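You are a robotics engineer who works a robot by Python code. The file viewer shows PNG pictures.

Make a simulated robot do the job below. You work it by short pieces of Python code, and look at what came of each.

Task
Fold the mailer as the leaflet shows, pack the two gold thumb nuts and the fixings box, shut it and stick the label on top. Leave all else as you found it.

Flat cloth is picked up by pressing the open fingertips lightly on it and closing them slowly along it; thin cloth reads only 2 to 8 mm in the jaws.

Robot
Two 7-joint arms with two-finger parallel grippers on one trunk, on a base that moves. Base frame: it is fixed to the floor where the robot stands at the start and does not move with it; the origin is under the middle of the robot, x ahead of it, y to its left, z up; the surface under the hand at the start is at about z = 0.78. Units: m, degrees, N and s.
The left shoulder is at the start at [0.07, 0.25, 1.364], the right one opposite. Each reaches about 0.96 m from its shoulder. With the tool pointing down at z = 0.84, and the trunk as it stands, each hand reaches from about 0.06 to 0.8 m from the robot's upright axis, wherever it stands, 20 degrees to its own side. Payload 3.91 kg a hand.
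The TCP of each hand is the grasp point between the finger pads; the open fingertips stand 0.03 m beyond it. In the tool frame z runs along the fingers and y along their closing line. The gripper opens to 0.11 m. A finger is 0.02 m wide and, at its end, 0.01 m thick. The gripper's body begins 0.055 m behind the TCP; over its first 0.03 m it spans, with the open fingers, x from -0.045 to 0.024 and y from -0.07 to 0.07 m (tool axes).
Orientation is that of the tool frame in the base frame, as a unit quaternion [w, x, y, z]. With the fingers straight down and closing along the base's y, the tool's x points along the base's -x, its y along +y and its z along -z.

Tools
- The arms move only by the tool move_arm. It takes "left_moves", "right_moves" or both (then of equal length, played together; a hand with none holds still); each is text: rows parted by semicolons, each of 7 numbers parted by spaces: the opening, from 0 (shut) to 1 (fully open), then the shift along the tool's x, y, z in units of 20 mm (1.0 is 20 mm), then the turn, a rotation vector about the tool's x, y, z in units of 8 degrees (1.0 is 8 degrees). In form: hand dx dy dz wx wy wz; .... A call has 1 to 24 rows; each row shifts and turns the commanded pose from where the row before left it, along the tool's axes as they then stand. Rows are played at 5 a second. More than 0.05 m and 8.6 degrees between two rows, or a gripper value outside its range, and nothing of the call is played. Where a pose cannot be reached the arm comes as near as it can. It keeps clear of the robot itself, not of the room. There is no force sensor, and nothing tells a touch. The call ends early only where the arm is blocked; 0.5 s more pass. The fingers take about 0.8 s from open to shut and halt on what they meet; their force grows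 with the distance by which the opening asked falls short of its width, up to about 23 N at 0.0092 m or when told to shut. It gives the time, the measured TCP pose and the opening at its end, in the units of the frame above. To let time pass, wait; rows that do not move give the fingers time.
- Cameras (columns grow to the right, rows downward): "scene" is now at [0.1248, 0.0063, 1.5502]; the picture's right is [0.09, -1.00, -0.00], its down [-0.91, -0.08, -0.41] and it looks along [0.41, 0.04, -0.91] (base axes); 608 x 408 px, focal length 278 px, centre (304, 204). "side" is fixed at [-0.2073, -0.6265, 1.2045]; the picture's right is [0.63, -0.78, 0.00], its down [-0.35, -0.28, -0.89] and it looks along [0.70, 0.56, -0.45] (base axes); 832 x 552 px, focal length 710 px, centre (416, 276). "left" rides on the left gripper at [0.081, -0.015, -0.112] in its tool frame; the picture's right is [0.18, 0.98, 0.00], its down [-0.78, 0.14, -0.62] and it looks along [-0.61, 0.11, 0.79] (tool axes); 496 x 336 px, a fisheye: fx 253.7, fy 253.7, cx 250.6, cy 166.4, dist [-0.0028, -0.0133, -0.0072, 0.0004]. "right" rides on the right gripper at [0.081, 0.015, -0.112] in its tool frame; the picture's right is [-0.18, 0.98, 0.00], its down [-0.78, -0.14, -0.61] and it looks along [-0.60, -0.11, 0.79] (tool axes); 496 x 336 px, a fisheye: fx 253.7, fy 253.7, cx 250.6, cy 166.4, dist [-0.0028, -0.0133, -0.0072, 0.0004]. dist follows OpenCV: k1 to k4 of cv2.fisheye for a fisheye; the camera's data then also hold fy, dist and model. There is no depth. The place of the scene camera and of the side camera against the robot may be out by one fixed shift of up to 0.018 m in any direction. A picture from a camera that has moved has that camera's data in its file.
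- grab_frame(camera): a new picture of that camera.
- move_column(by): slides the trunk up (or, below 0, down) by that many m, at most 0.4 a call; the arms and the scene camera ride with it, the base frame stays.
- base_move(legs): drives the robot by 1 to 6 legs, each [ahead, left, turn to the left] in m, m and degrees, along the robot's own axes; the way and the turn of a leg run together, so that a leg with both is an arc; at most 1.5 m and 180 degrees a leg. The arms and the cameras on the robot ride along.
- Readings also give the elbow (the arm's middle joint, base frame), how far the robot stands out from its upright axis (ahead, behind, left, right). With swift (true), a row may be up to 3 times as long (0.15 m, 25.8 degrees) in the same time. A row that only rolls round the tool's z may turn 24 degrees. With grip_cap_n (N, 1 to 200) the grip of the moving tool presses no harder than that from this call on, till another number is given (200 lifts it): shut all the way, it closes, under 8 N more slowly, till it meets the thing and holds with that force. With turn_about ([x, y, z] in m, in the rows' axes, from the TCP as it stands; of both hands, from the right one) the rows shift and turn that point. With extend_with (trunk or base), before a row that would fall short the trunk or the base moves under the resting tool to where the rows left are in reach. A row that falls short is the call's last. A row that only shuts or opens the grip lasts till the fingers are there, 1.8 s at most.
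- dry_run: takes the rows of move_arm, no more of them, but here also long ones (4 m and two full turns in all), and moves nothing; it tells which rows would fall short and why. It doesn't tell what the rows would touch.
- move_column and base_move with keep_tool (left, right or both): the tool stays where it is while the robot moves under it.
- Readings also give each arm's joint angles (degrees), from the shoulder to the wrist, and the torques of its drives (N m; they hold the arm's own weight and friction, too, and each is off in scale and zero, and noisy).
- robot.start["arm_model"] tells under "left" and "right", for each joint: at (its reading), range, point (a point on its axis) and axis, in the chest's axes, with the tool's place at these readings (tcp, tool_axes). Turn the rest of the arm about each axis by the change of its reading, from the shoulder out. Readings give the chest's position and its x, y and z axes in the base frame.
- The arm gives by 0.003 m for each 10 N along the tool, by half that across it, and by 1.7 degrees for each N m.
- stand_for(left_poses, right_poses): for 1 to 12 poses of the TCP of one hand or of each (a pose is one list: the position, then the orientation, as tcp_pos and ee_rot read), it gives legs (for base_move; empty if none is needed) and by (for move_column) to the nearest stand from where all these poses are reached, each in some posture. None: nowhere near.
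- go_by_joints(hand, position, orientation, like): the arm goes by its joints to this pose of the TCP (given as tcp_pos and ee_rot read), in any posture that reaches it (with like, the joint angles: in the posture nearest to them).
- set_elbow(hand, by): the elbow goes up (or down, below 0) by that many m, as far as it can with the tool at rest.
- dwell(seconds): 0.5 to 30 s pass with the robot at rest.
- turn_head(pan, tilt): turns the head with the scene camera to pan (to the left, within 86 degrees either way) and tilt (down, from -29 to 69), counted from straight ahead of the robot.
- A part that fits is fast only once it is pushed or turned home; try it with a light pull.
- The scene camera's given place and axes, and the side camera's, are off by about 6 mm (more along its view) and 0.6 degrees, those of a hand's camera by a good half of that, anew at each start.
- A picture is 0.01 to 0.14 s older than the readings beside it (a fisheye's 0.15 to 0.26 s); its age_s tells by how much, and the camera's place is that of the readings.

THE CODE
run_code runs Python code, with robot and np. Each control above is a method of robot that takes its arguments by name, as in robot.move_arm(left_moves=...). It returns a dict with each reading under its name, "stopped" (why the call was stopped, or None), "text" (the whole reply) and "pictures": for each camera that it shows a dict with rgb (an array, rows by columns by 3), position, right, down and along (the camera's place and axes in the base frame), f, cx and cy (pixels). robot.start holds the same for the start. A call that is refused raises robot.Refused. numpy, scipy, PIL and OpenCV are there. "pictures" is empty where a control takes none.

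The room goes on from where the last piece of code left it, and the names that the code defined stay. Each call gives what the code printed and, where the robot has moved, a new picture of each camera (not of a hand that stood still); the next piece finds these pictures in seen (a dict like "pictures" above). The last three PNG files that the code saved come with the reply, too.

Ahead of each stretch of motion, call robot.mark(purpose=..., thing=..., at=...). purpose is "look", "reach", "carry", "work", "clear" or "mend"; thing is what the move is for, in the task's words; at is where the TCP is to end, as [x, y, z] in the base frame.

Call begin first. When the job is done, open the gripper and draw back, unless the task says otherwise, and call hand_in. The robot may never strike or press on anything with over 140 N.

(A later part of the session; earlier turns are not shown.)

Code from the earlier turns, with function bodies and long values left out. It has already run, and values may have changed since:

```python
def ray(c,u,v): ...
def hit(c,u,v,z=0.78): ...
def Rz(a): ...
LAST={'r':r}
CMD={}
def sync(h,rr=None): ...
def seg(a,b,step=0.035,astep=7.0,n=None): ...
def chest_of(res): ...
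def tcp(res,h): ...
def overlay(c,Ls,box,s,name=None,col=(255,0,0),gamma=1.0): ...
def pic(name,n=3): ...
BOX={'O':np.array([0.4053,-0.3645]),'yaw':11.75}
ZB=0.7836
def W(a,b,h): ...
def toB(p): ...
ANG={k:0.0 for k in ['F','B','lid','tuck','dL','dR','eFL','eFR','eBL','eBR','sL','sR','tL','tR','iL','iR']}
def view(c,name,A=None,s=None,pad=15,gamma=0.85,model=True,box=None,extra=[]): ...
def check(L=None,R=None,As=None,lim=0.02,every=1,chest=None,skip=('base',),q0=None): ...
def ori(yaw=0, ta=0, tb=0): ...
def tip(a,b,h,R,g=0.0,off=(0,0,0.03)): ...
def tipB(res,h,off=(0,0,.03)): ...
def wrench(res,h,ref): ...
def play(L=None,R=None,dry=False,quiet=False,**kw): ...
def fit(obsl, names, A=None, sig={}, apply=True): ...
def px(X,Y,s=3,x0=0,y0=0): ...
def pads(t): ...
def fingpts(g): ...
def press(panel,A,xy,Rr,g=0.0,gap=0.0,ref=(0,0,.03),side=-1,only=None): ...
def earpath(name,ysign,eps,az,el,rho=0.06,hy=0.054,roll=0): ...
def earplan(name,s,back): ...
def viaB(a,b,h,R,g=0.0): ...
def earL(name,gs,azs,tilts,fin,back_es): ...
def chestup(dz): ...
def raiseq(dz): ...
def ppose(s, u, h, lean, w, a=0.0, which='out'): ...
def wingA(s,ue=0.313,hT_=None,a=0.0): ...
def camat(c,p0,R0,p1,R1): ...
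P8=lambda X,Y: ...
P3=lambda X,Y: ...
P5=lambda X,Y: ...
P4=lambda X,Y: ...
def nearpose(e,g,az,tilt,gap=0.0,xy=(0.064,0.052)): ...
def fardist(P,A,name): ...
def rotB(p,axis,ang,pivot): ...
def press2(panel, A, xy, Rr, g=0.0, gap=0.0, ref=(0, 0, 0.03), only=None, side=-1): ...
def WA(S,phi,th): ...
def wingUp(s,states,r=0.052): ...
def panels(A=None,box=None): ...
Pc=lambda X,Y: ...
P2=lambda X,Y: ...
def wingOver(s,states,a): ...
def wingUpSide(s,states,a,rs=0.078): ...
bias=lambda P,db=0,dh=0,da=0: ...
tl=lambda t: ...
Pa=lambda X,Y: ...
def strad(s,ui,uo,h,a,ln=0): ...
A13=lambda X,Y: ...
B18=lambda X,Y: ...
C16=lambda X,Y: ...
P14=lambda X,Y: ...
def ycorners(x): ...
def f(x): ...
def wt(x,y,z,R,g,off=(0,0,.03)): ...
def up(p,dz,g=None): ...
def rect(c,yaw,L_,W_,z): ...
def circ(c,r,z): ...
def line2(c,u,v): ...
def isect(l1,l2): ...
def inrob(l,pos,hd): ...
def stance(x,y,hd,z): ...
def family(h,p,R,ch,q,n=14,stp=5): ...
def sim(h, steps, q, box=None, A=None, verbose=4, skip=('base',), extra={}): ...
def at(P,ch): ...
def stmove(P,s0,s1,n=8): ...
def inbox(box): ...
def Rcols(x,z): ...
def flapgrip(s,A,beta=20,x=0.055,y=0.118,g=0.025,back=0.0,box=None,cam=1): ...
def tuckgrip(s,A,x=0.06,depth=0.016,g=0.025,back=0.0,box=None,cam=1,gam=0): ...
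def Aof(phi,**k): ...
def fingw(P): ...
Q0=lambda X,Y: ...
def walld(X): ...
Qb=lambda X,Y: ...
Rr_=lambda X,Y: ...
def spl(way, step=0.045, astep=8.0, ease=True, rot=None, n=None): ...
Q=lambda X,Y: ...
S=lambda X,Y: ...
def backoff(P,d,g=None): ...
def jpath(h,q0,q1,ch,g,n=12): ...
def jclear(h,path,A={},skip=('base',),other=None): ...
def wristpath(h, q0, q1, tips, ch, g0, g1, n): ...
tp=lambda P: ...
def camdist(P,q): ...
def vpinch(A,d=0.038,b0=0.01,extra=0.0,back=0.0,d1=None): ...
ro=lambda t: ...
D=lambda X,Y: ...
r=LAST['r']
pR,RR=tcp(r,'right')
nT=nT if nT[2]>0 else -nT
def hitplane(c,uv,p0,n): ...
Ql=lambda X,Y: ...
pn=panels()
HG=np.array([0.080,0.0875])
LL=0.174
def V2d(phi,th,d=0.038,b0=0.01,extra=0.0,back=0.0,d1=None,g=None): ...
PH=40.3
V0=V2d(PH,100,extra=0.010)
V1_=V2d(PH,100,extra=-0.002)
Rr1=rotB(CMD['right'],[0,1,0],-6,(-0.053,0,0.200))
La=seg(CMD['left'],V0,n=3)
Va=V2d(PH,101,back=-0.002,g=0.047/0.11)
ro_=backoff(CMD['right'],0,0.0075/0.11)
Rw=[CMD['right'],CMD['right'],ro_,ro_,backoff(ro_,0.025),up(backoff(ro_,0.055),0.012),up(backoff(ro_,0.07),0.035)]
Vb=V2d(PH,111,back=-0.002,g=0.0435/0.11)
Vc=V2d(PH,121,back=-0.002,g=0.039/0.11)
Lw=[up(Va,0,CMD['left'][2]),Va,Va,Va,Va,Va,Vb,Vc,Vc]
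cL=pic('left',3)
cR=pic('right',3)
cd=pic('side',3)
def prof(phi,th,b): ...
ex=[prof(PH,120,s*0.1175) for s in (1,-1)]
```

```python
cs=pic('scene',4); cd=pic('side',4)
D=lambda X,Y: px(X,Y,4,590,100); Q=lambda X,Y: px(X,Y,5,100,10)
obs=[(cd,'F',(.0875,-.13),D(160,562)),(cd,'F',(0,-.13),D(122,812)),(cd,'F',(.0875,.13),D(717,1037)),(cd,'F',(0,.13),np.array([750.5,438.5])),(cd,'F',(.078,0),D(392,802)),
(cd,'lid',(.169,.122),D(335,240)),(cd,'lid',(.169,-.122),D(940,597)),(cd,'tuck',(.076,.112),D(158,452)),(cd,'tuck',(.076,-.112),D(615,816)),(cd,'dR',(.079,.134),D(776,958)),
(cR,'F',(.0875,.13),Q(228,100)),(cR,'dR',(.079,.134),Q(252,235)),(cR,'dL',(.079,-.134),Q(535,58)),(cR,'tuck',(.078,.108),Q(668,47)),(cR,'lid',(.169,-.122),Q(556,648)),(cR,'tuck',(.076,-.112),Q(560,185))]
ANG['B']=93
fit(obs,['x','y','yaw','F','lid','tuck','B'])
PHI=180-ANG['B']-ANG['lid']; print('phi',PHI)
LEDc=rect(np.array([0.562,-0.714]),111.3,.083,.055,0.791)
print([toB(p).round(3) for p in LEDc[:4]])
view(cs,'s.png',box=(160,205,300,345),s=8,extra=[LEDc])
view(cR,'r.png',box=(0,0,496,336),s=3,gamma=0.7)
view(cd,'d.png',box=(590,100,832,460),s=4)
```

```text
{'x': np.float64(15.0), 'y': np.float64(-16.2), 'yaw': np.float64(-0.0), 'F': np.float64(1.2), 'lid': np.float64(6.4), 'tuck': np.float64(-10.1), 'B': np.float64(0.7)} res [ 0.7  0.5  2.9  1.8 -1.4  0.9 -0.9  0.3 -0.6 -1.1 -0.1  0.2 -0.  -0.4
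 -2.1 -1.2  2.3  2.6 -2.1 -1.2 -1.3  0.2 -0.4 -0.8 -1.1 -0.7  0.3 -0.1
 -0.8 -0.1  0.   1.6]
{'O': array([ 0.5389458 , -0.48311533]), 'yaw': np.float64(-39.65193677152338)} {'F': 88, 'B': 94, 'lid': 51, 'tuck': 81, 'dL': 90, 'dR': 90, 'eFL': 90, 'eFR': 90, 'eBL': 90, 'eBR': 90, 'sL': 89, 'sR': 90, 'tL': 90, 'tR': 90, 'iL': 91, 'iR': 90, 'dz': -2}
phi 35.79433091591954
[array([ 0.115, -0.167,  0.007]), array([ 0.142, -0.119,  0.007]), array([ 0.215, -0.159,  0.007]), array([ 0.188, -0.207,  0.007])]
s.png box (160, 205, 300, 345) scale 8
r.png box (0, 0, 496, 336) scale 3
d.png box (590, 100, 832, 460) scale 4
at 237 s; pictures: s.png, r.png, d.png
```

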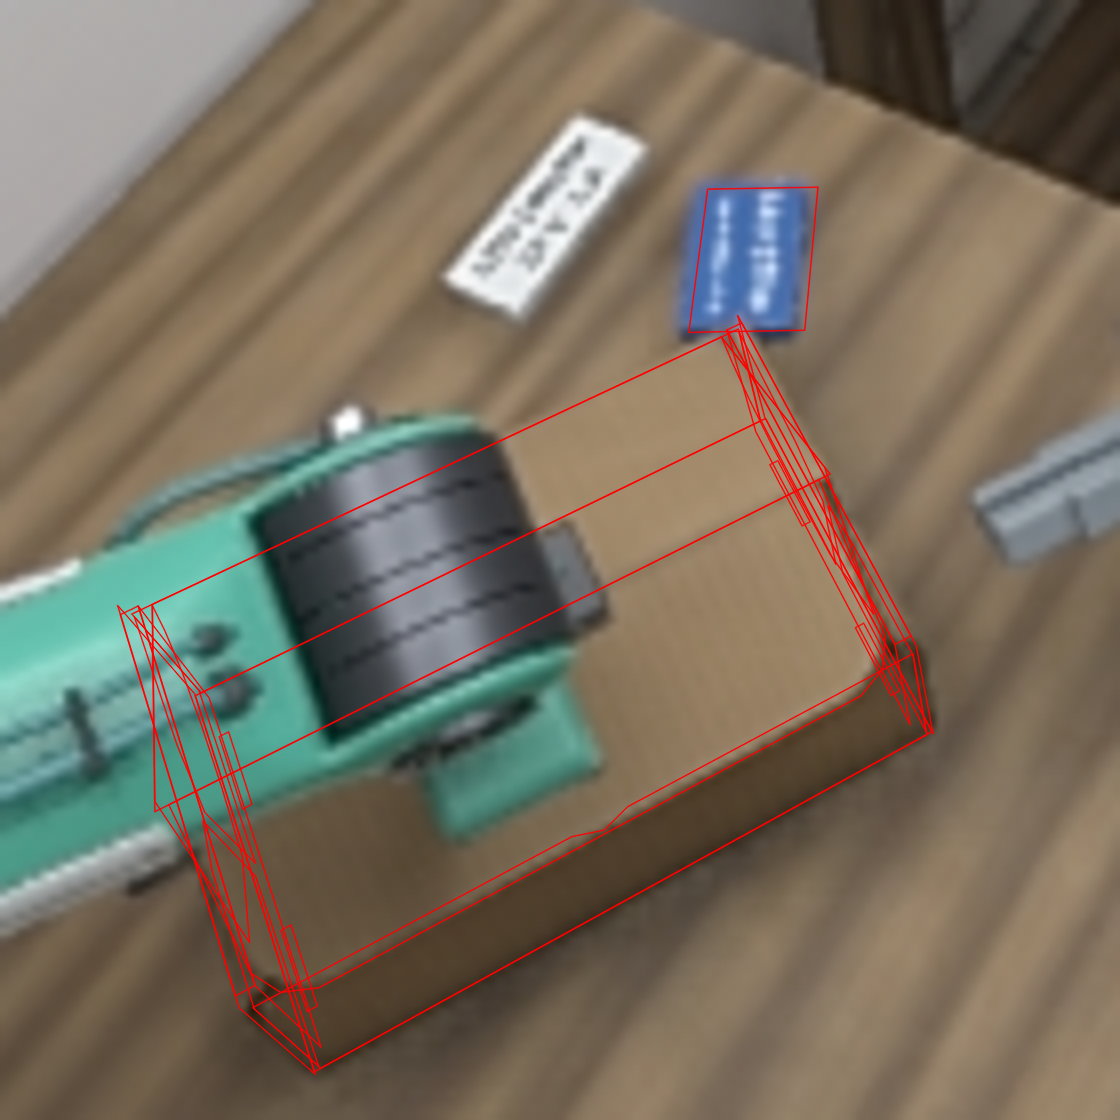

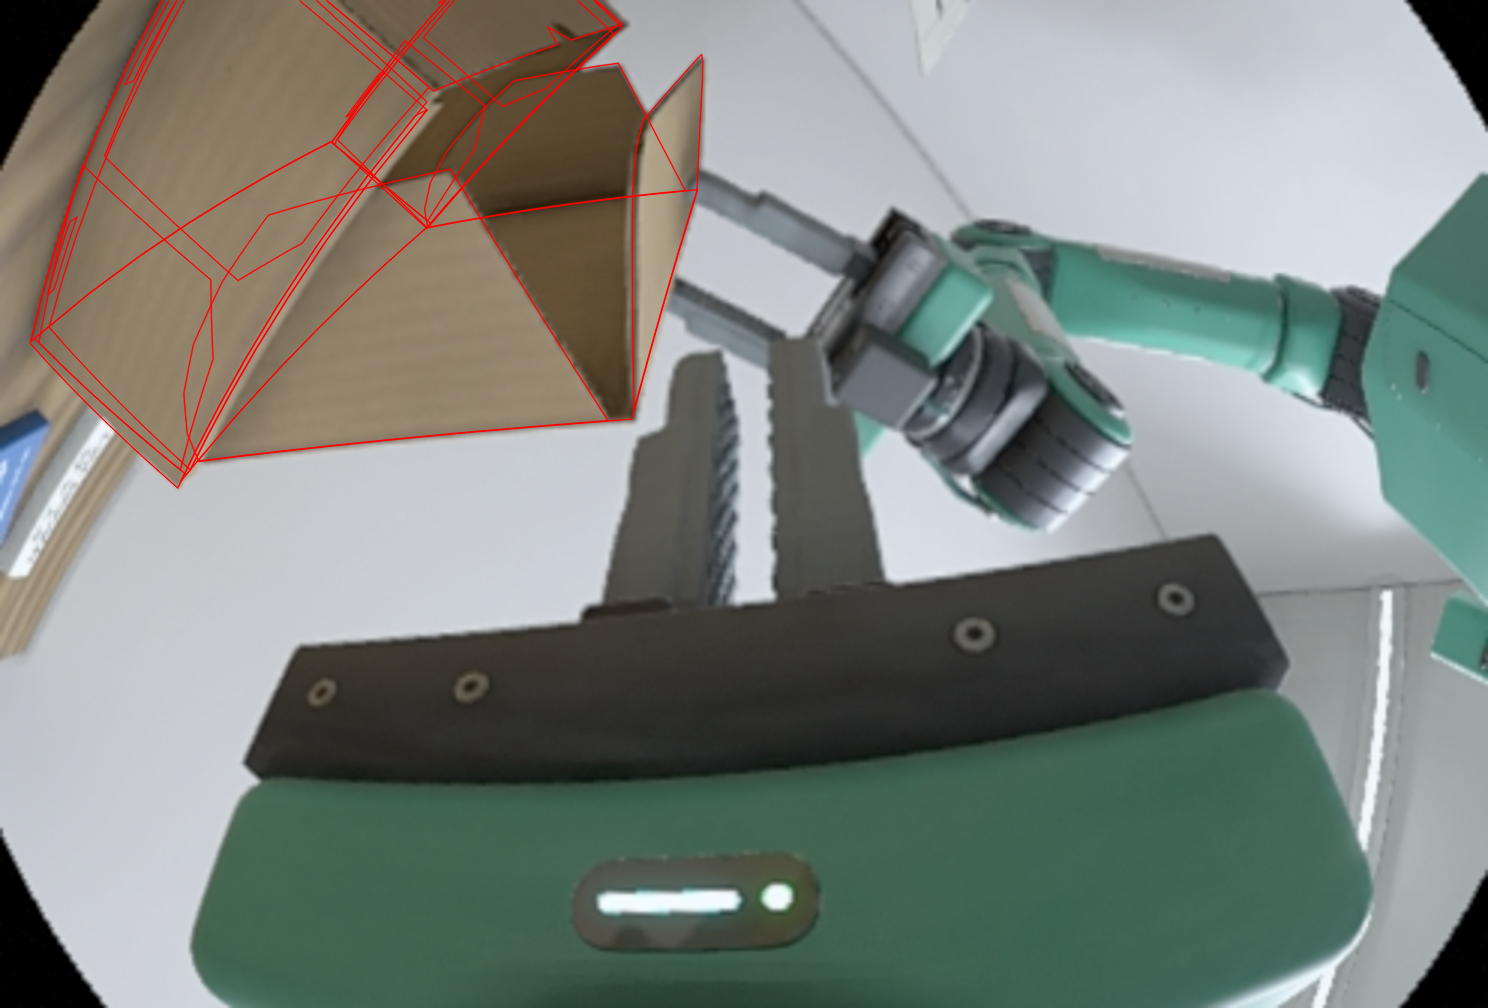

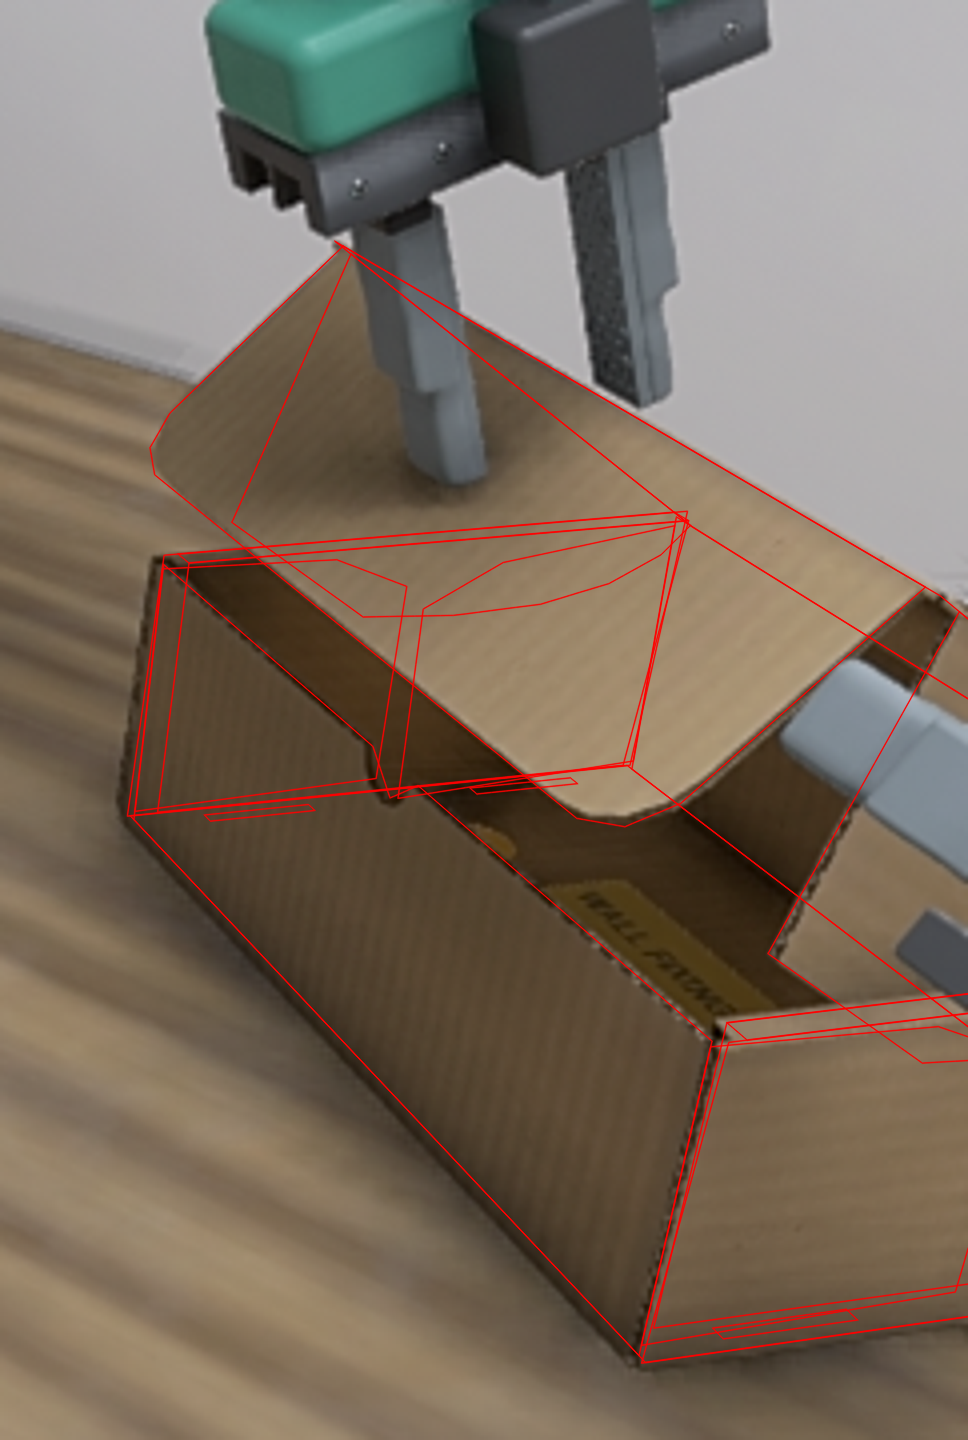

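```python
r=LAST['r']; chB=chest_of(r)
pl,Rl=tcp(r,'left'); PL=[pl,Rl,r['left_grip_width']/0.11]; print('left pads',pads(PL))
pn=panels(); print('apex',toB(pn['Mtuck'][:3,3]).round(4),'tip',toB((pn['Mtuck']@[.081,0,0,1])[:3]).round(4),'hinge',toB(pn['Mlid'][:3,3]).round(4),'F top',toB((pn['MF']@[.0875,0,0,1])[:3]).round(4))
overlay(cd,fingw(PL)+[pn['tuck'],pn['lid']],(660,130,790,250),9,'d.png')
view(cL,'l.png',box=(130,40,380,220),s=5)
for lean,ta,a0 in ((25,0,0.0),(28,10,0.0),(28,0,-0.02)):
    RPn=ori(90,ta,lean)
    PIN=tip(a0,-0.138,0.0865,RPn,0.45); PH_=backoff(PIN,0.03)
    P=spl([CMD['right'],PH_])+[PIN]; print(lean,ta,len(P),RPn.apply([1,0,0]).round(2))
    q=sim('right',at(P,chB),r['right_joint angles'],BOX,A={},verbose=3)
```

```text
left pads [array([-0.0796,  0.008 ,  0.1648]), array([-0.0428,  0.0081,  0.1784])]
apex [-0.0563  0.      0.1862] tip [-0.1129  0.      0.1282] hinge [ 0.0808 -0.      0.0873] F top [-0.0895 -0.      0.0859]
l.png box (130, 40, 380, 220) scale 5
25 0 10 [-0.58 -0.7  -0.42]
   0 [ 0.34 -0.57  0.96] [  50.   32. -106.   56.    1.   68.   68.] elb [-0.01 -0.64  1.26]
   3 [ 0.38 -0.59  0.95] [  60.   30. -114.   60.  -12.   52.   71.] elb [ 0.03 -0.66  1.31]
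   6 [ 0.41 -0.6   0.93] [  71.   22. -127.   63.  -24.   37.   81.] elb [ 0.09 -0.67  1.35]
   9 [ 0.44 -0.6   0.9 ] [  73.   11. -139.   58.  -31.   29.   90.] elb [ 0.16 -0.64  1.36]
right margins [ 93.  34.   7.  54. 133.  47.  80.] | fing-lid 16@9; fing-tuck 31@4; fing-dR 7@9; fing-sR 2@9; fing-tR 2@9; fing-eFR 7@9; fing-iR 5@9; fing-eBR 11@9; body-lid 11@9; body-tuck 16@9; body-dR 11@9
28 10 11 [-0.5  -0.73 -0.46]
   0 [ 0.34 -0.57  0.96] [  50.   33. -105.   57.    1.   68.   67.] elb [-0.01 -0.64  1.26]
   3 [ 0.37 -0.58  0.95] [  57.   32. -111.   62.   -9.   51.   66.] elb [ 0.01 -0.66  1.3 ]
   6 [ 0.4  -0.59  0.94] [  66.   28. -121.   68.  -20.   33.   71.] elb [ 0.05 -0.67  1.34]
   9 [ 0.43 -0.61  0.92] [  77.   18. -139.   71.  -29.   15.   83.] elb [ 0.13 -0.66  1.39]
   10 [ 0.44 -0.6   0.9 ] [  73.   15. -138.   65.  -29.   16.   82.] elb [ 0.14 -0.65  1.36]
right margins [ 93.  38.   8.  55. 135.  47.  89.] | fing-lid 18@10; fing-tuck 31@4; fing-dR 7@10; fing-eFR 2@10; fing-sR 1@10; fing-tR 1@10; fing-iR 4@10; body-lid 16@10; body-tuck 21@10; body-dR 16@10; fing-eBR 16@10
28 0 10 [-0.56 -0.68 -0.47]
   0 [ 0.34 -0.57  0.96] [  50.   32. -105.   56.    1.   69.   68.] elb [-0.01 -0.64  1.26]
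   3 [ 0.37 -0.58  0.95] [  59.   31. -113.   61.  -11.   52.   70.] elb [ 0.02 -0.66  1.3 ]
   6 [ 0.4  -0.59  0.93] [  69.   25. -126.   66.  -23.   36.   79.] elb [ 0.08 -0.67  1.35]
   9 [ 0.43 -0.59  0.9 ] [  72.   14. -137.   62.  -30.   27.   87.] elb [ 0.14 -0.65  1.36]
right margins [ 94.  37.   9.  54. 134.  46.  84.] | fing-lid 23@9; fing-tuck 30@4; fing-dR 7@9; fing-sR 2@9; fing-tR 2@9; fing-eFR 7@9; fing-iR 6@9; fing-eBR 15@9; body-lid 16@9; body-tuck 21@9; body-dR 16@9; fing-F 35@9
at 237 s; pictures: d.png, l.png
```

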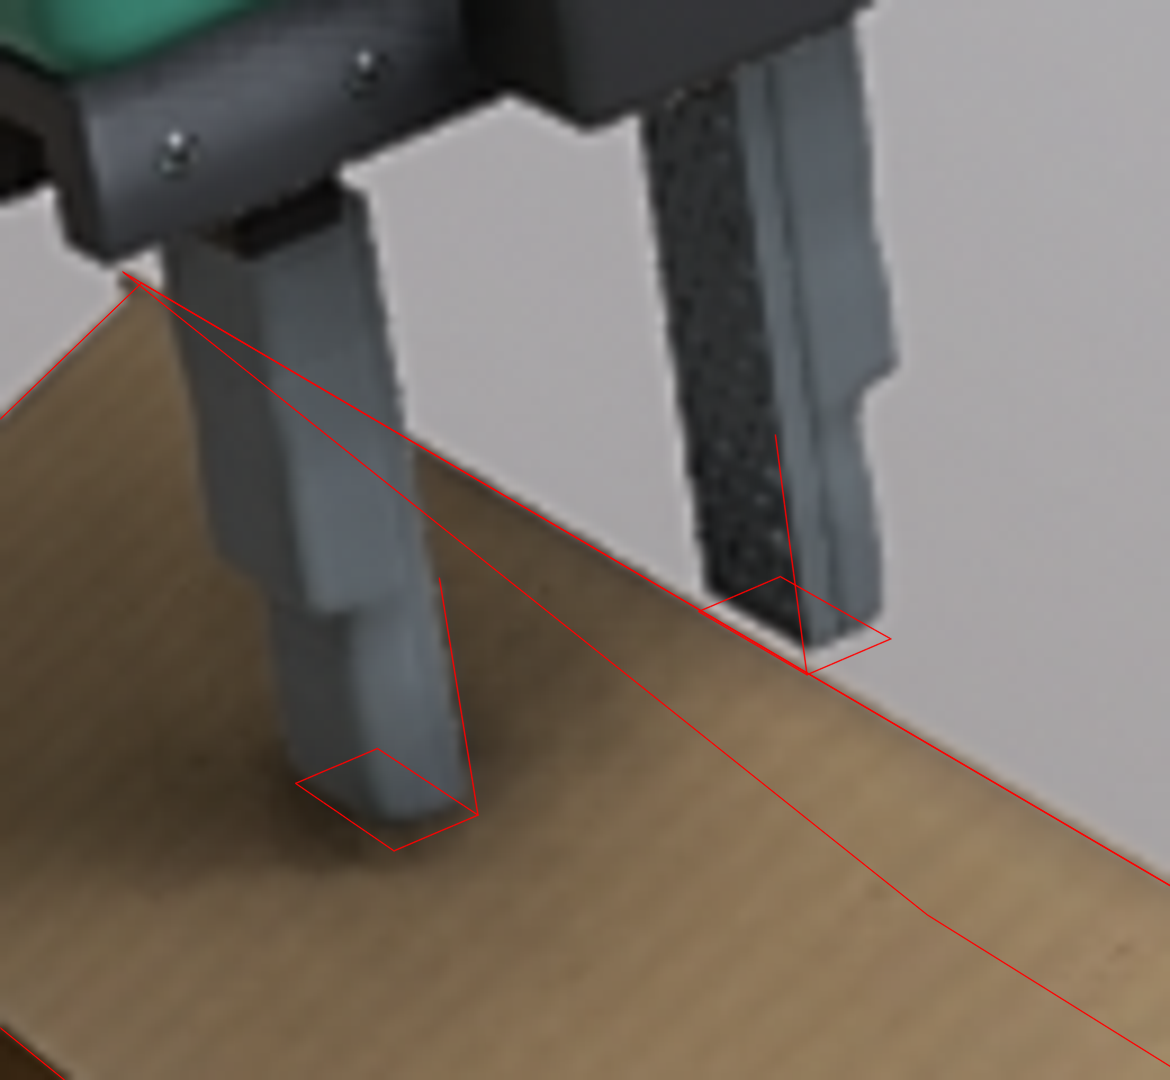

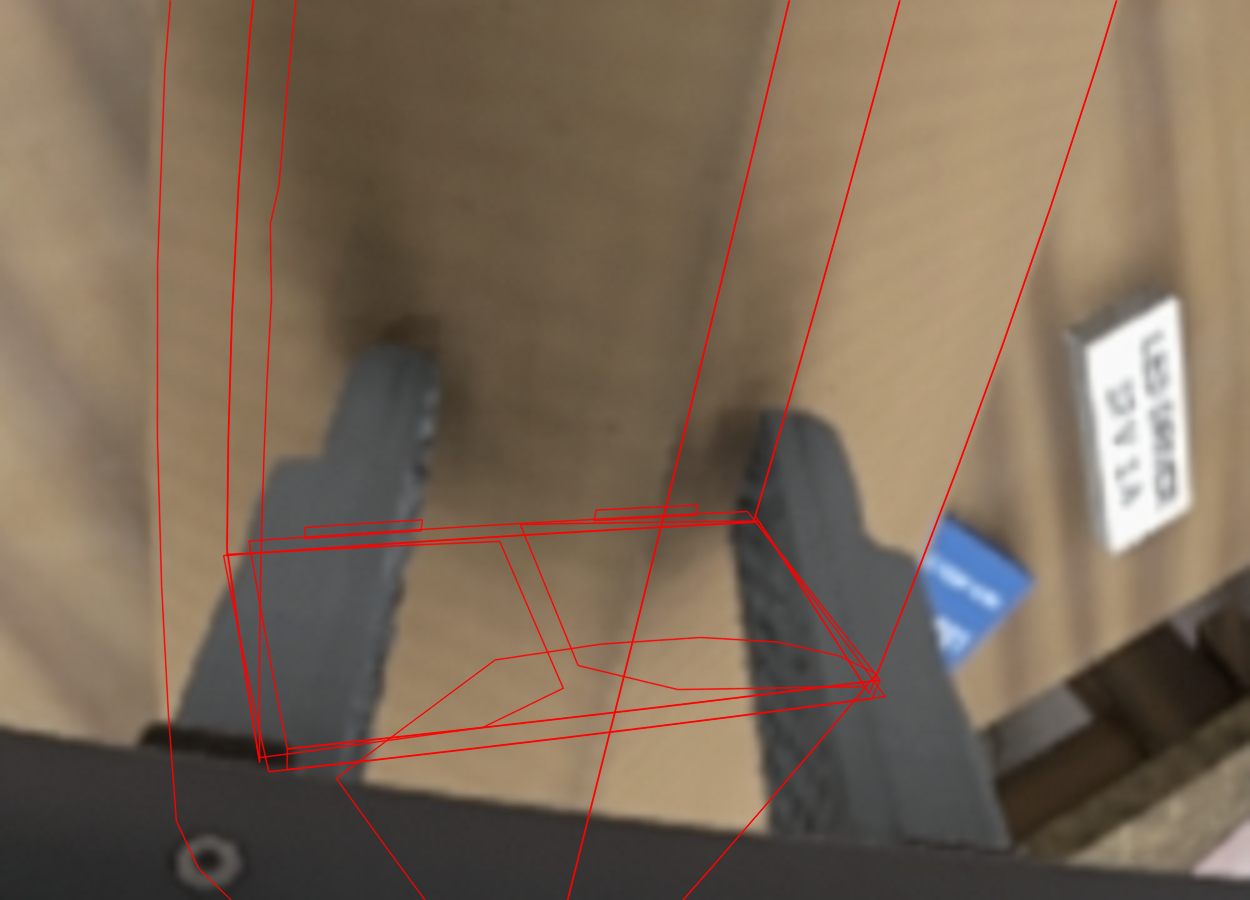

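```python
RPn=ori(90,3,28)
PIN=tip(-0.01,-0.138,0.0865,RPn,0.45); PH_=up(backoff(PIN,0.008),0.012)
P=spl([CMD['right'],up(backoff(PIN,0.035),0.01),PH_])
q=sim('right',at(P,chB),r['right_joint angles'],BOX,A={},verbose=0); check(None,P,lim=0.03,skip=('base','tuck','lid'))
robot.mark(purpose='mend',thing='hold the mailer by its right wall so that it cannot slide',at=[float(v) for v in PIN[0]])
res=play(None,P); refR=res
cR=pic('right',4); cs=pic('scene',3)
view(cR,'r.png',box=(120,20,400,220),s=5,gamma=0.7,extra=fingw([*tcp(res,'right'),0.45]))
print(pads([*tcp(res,'right'),0.45]))
```

```text
right margins [ 93.  39.  10.  55. 133.  46.  84.] | fing-lid 16@9; fing-tuck 42@6; fing-dR 11@9; fing-eFR 24@9; fing-eBR 32@9; fing-sR 19@9; fing-tR 19@9; fing-iR 22@9; body-lid 24@9; body-tuck 28@9; body-dR 27@9
left q [ 49.  26. -92.  99.  29. -78.   2.] elbow [ 0.645 -0.089  1.249]
right q [  75.   16. -137.   66.  -31.   23.   88.] elbow [ 0.139 -0.654  1.375]
right fing - dR 11mm@9; right fing - eFR 24mm@9; right fing - sR 19mm@9; right fing - tR 19mm@9; right fing - iR 22mm@9; right body - dR 27mm@9
t 239.5 chest z 1.4882
left [ 0.4893 -0.4307  0.983 ] err mm [-1.4 -4.2  3.1] deg [-0.2  0.  -0. ] w 0.0391 q [49.8, 25.8, -92.1, 99.9, 29.4, -78.3, 2.6] elb [0.6477, -0.0909, 1.2534] tq [17.57, 0.56, 7.36, 4.53, -0.34, -0.11, 0.03]
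right [ 0.4305 -0.5937  0.915 ] err mm [ 0.1  1.9 -0.6] deg [ 0.2  0.  -0.1] w 0.0491 q [73.7, 17.6, -133.4, 67.2, -40.4, 24.2, 94.1] elb [0.1245, -0.6597, 1.3678] tq [25.3, 0.99, 10.87, -0.77, 0.72, -0.17, -0.17]
r.png box (120, 20, 400, 220) scale 5
[array([ 0.0131, -0.1403,  0.1062]), array([-0.0363, -0.1402,  0.1037])]
at 239 s; pictures: scene, right, side, r.png
```

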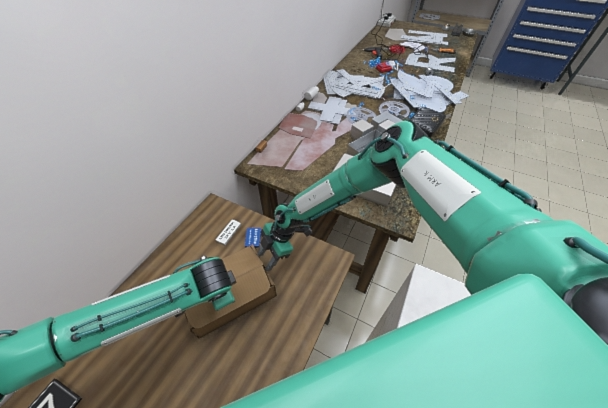

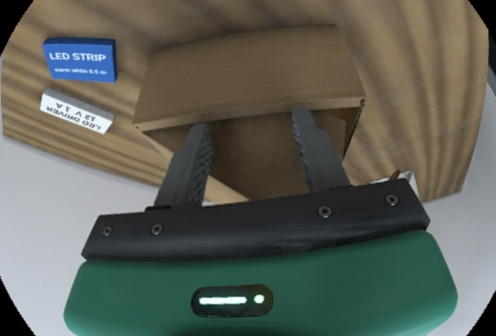

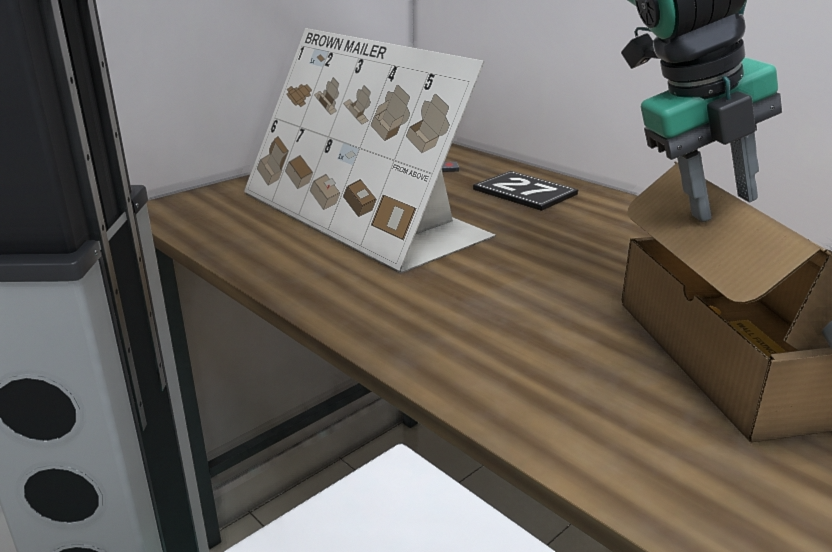

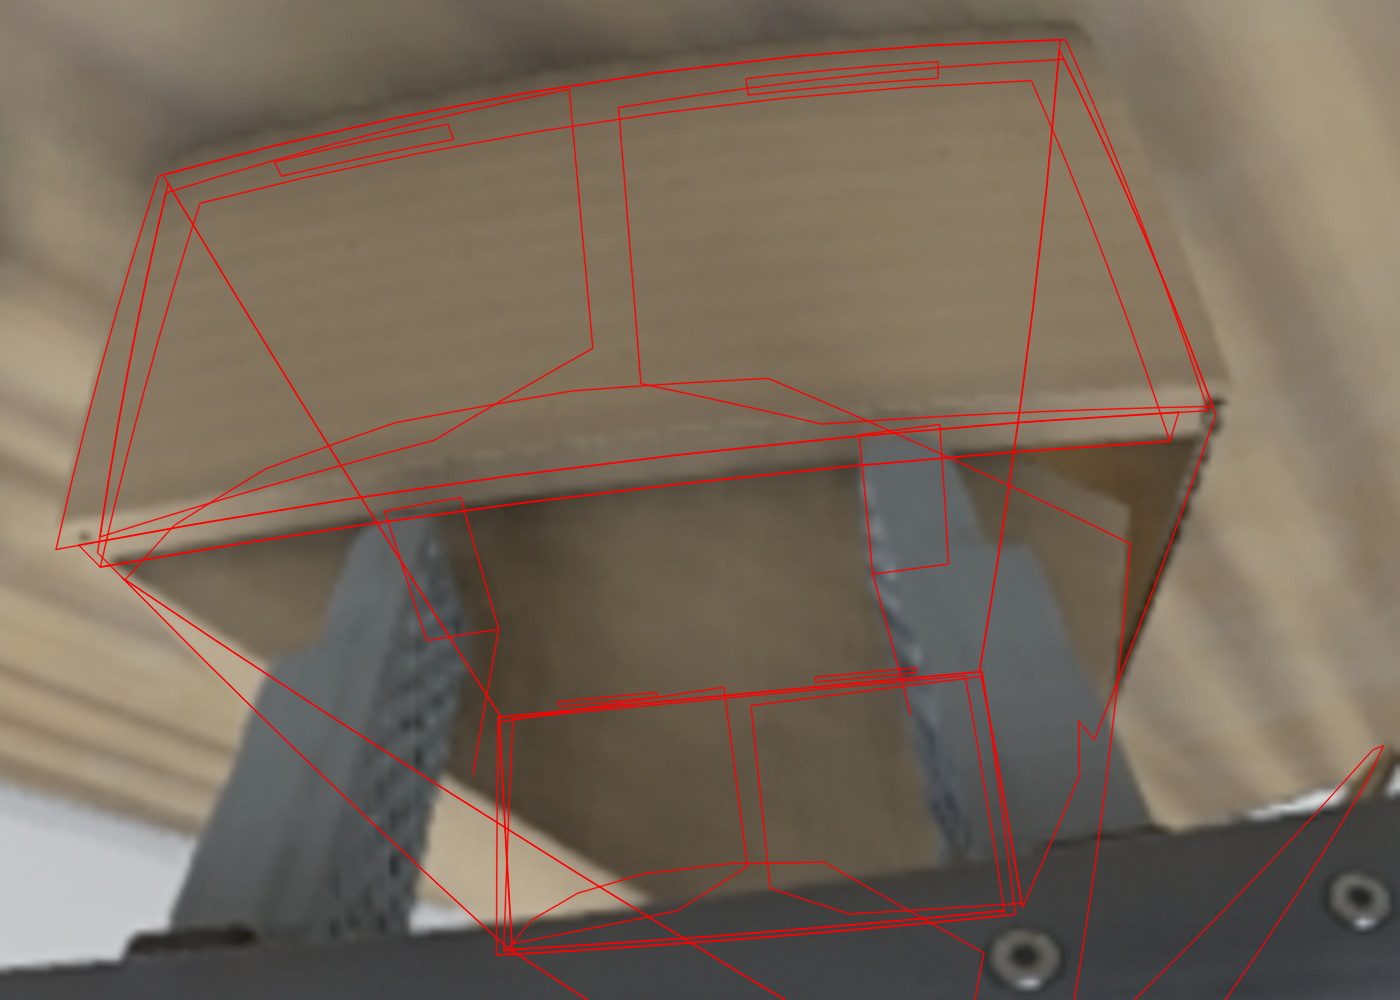

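```python
RPn=ori(90,0,28)
PIN=tip(-0.01,-0.1395,0.0825,RPn,0.45)
res=play(None,[up(PIN,0.010),up(PIN,0.003),PIN])
print(wrench(res,'right',refR),pads([*tcp(res,'right'),0.45]))
cR=pic('right',4); cd=pic('side',3)
view(cR,'r.png',box=(120,20,400,220),s=5,gamma=0.7)
view(cd,'d.png',box=(590,100,832,460),s=3)
```

```text
t 240.2 chest z 1.4886
left [ 0.4889 -0.4295  0.9818] err mm [-1.8 -3.   1.9] deg [-0.2  0.  -0. ] w 0.0393 q [49.8, 25.7, -92.2, 99.8, 29.4, -78.2, 2.6] elb [0.6468, -0.0918, 1.2497] tq [17.32, 0.72, 7.57, 4.26, -0.44, -0.07, -0.02]
right [ 0.4329 -0.5954  0.8944] err mm [-0.3 -0.4  1.8] deg [-0.1 -0.  -0.1] w 0.049 q [70.2, 15.9, -131.3, 60.8, -39.0, 29.1, 91.9] elb [0.1342, -0.648, 1.3444] tq [21.87, 2.32, 6.75, -2.7, 0.35, -0.2, -0.22]
[ 0.8 -2.  -8.6] [array([ 0.0148, -0.1401,  0.0843]), array([-0.0347, -0.14  ,  0.0843])]
r.png box (120, 20, 400, 220) scale 5
d.png box (590, 100, 832, 460) scale 3
at 240 s; pictures: scene, right, side, r.png, d.png
```

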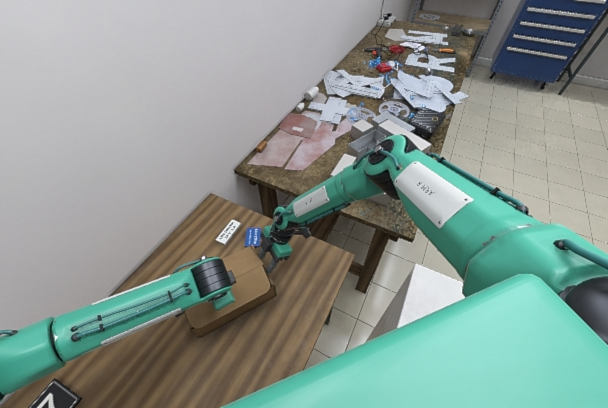

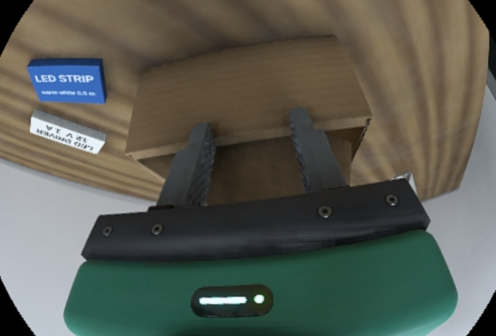

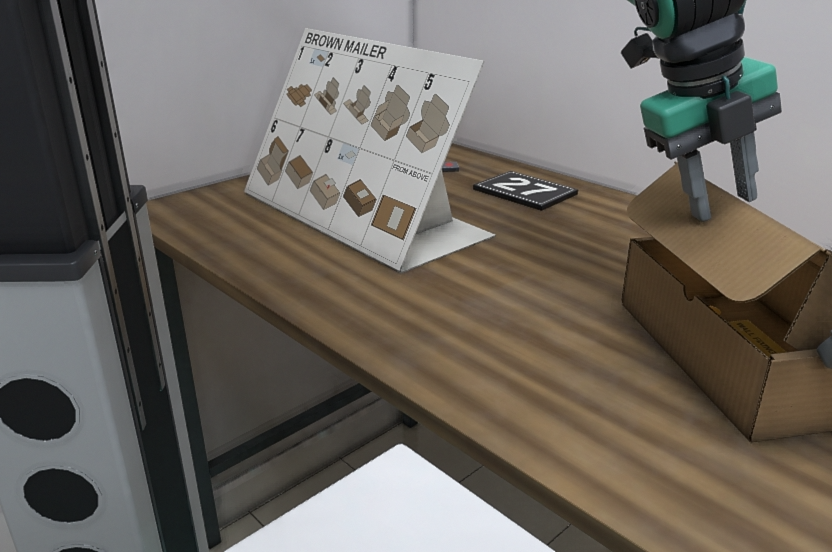

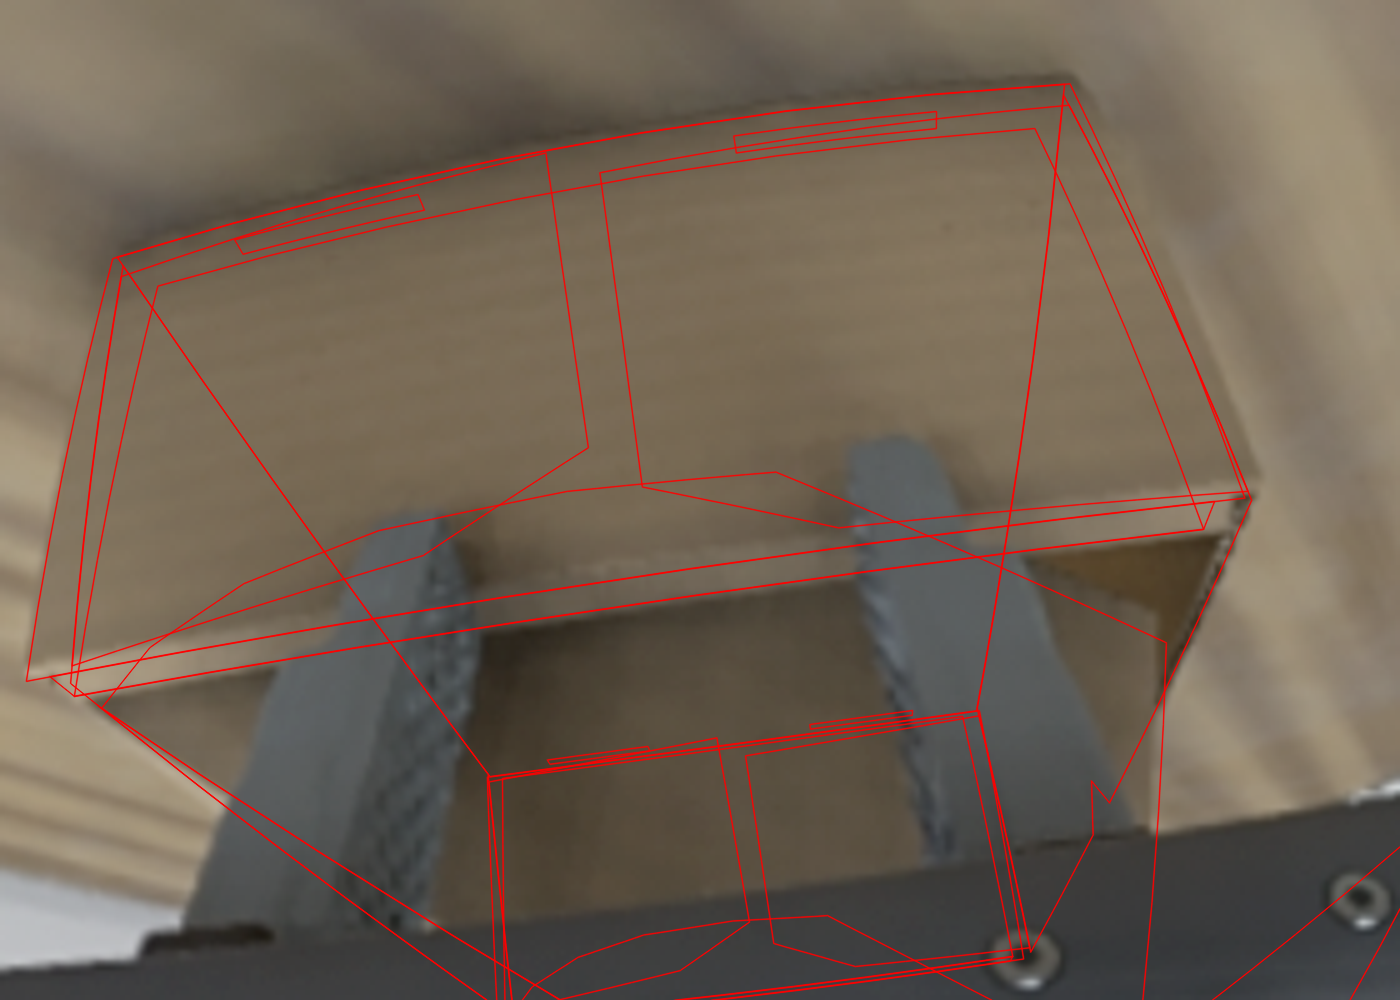

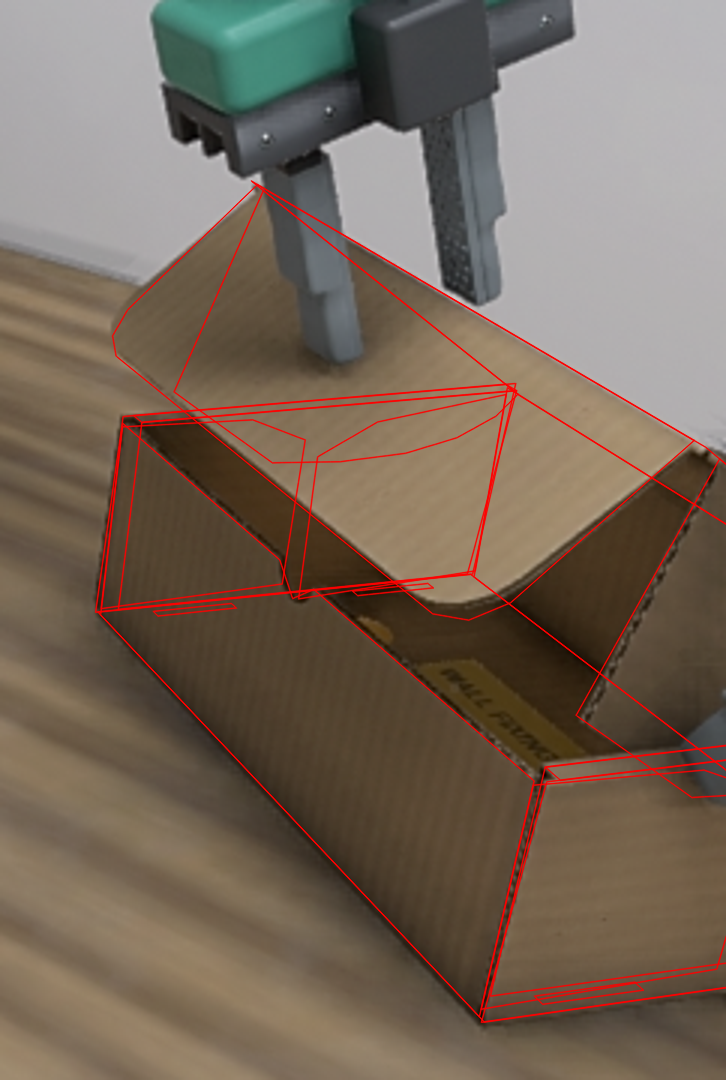

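```python
sync('left'); HG=np.array([0.081,0.0873]); LL=0.1695
gV=CMD['left'][2]; DD=0.033; B0=0.008
def Vf(phi,th,R=None):
    V=V2d(phi,th,d=DD,b0=B0,back=-0.003,g=gV); R=R or V[1]
    f=np.radians(phi); t=np.radians(phi-th); P=HG+LL*np.array([-np.cos(f),np.sin(f)]); C2=P+DD*np.array([-np.cos(t),np.sin(t)])+0.00225*np.array([np.sin(t),np.cos(t)])
    y=R.apply([0,1,0]); sg=1 if Rz(-BOX['yaw']).apply(y)[0]<0 else -1
    return [W(C2[0],B0,C2[1])-R.apply([0,sg*gV*0.055,0.027]),R,gV]
RV=V2d(35.5,115)[1]
L=[Vf(35.5,t,RV) for t in (88,98,107,115)]
print([pads(p) for p in [CMD['left']]+L])
robot.mark(purpose='work',thing="push the tuck flap inward",at=[float(v) for v in L[-1][0]])
res=play([CMD['left']]+L,[up(PIN,-0.0015)])
print(wrench(res,'right',refR))
cR=pic('right',3); cd=pic('side',3); cL=pic('left',3)
A={'lid':180-35.5-ANG['B'],'tuck':115}
view(cR,'r.png',A=A,box=(120,20,440,220),s=4,gamma=0.7)
view(cd,'d.png',A=A,box=(590,100,832,460),s=4)
```

```text
[[array([-0.0806,  0.0093,  0.1633]), array([-0.044 ,  0.0093,  0.1768])], [array([-0.0777,  0.008 ,  0.1581]), array([-0.0416,  0.008 ,  0.1727])], [array([-0.0731,  0.008 ,  0.1547]), array([-0.0369,  0.008 ,  0.1693])], [array([-0.0685,  0.008 ,  0.1524]), array([-0.0323,  0.008 ,  0.167 ])], [array([-0.0641,  0.008 ,  0.1509]), array([-0.0279,  0.008 ,  0.1655])]]
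t 241.7 chest z 1.4892
left [ 0.5006 -0.4383  0.9701] err mm [0.6 2.1 0.5] deg [ 0.3  0.1 -0.1] w 0.0399 q [49.5, 24.9, -92.4, 96.5, 27.9, -76.2, 1.9] elb [0.6394, -0.0979, 1.2487] tq [19.61, -0.51, 8.84, 3.68, -0.85, 0.48, 0.05]
right [ 0.4328 -0.5954  0.8941] err mm [-0.4 -0.4  3. ] deg [ 0.3 -0.3  0.1] w 0.0491 q [69.8, 16.0, -130.8, 60.3, -38.7, 29.5, 91.2] elb [0.1327, -0.6468, 1.3423] tq [21.1, 1.64, 6.59, -2.41, -0.01, -0.36, -0.1]
[  1.5  -1.  -11.1]
r.png box (120, 20, 440, 220) scale 4
d.png box (590, 100, 832, 460) scale 4
at 242 s; pictures: scene, left, side, r.png, d.png
```

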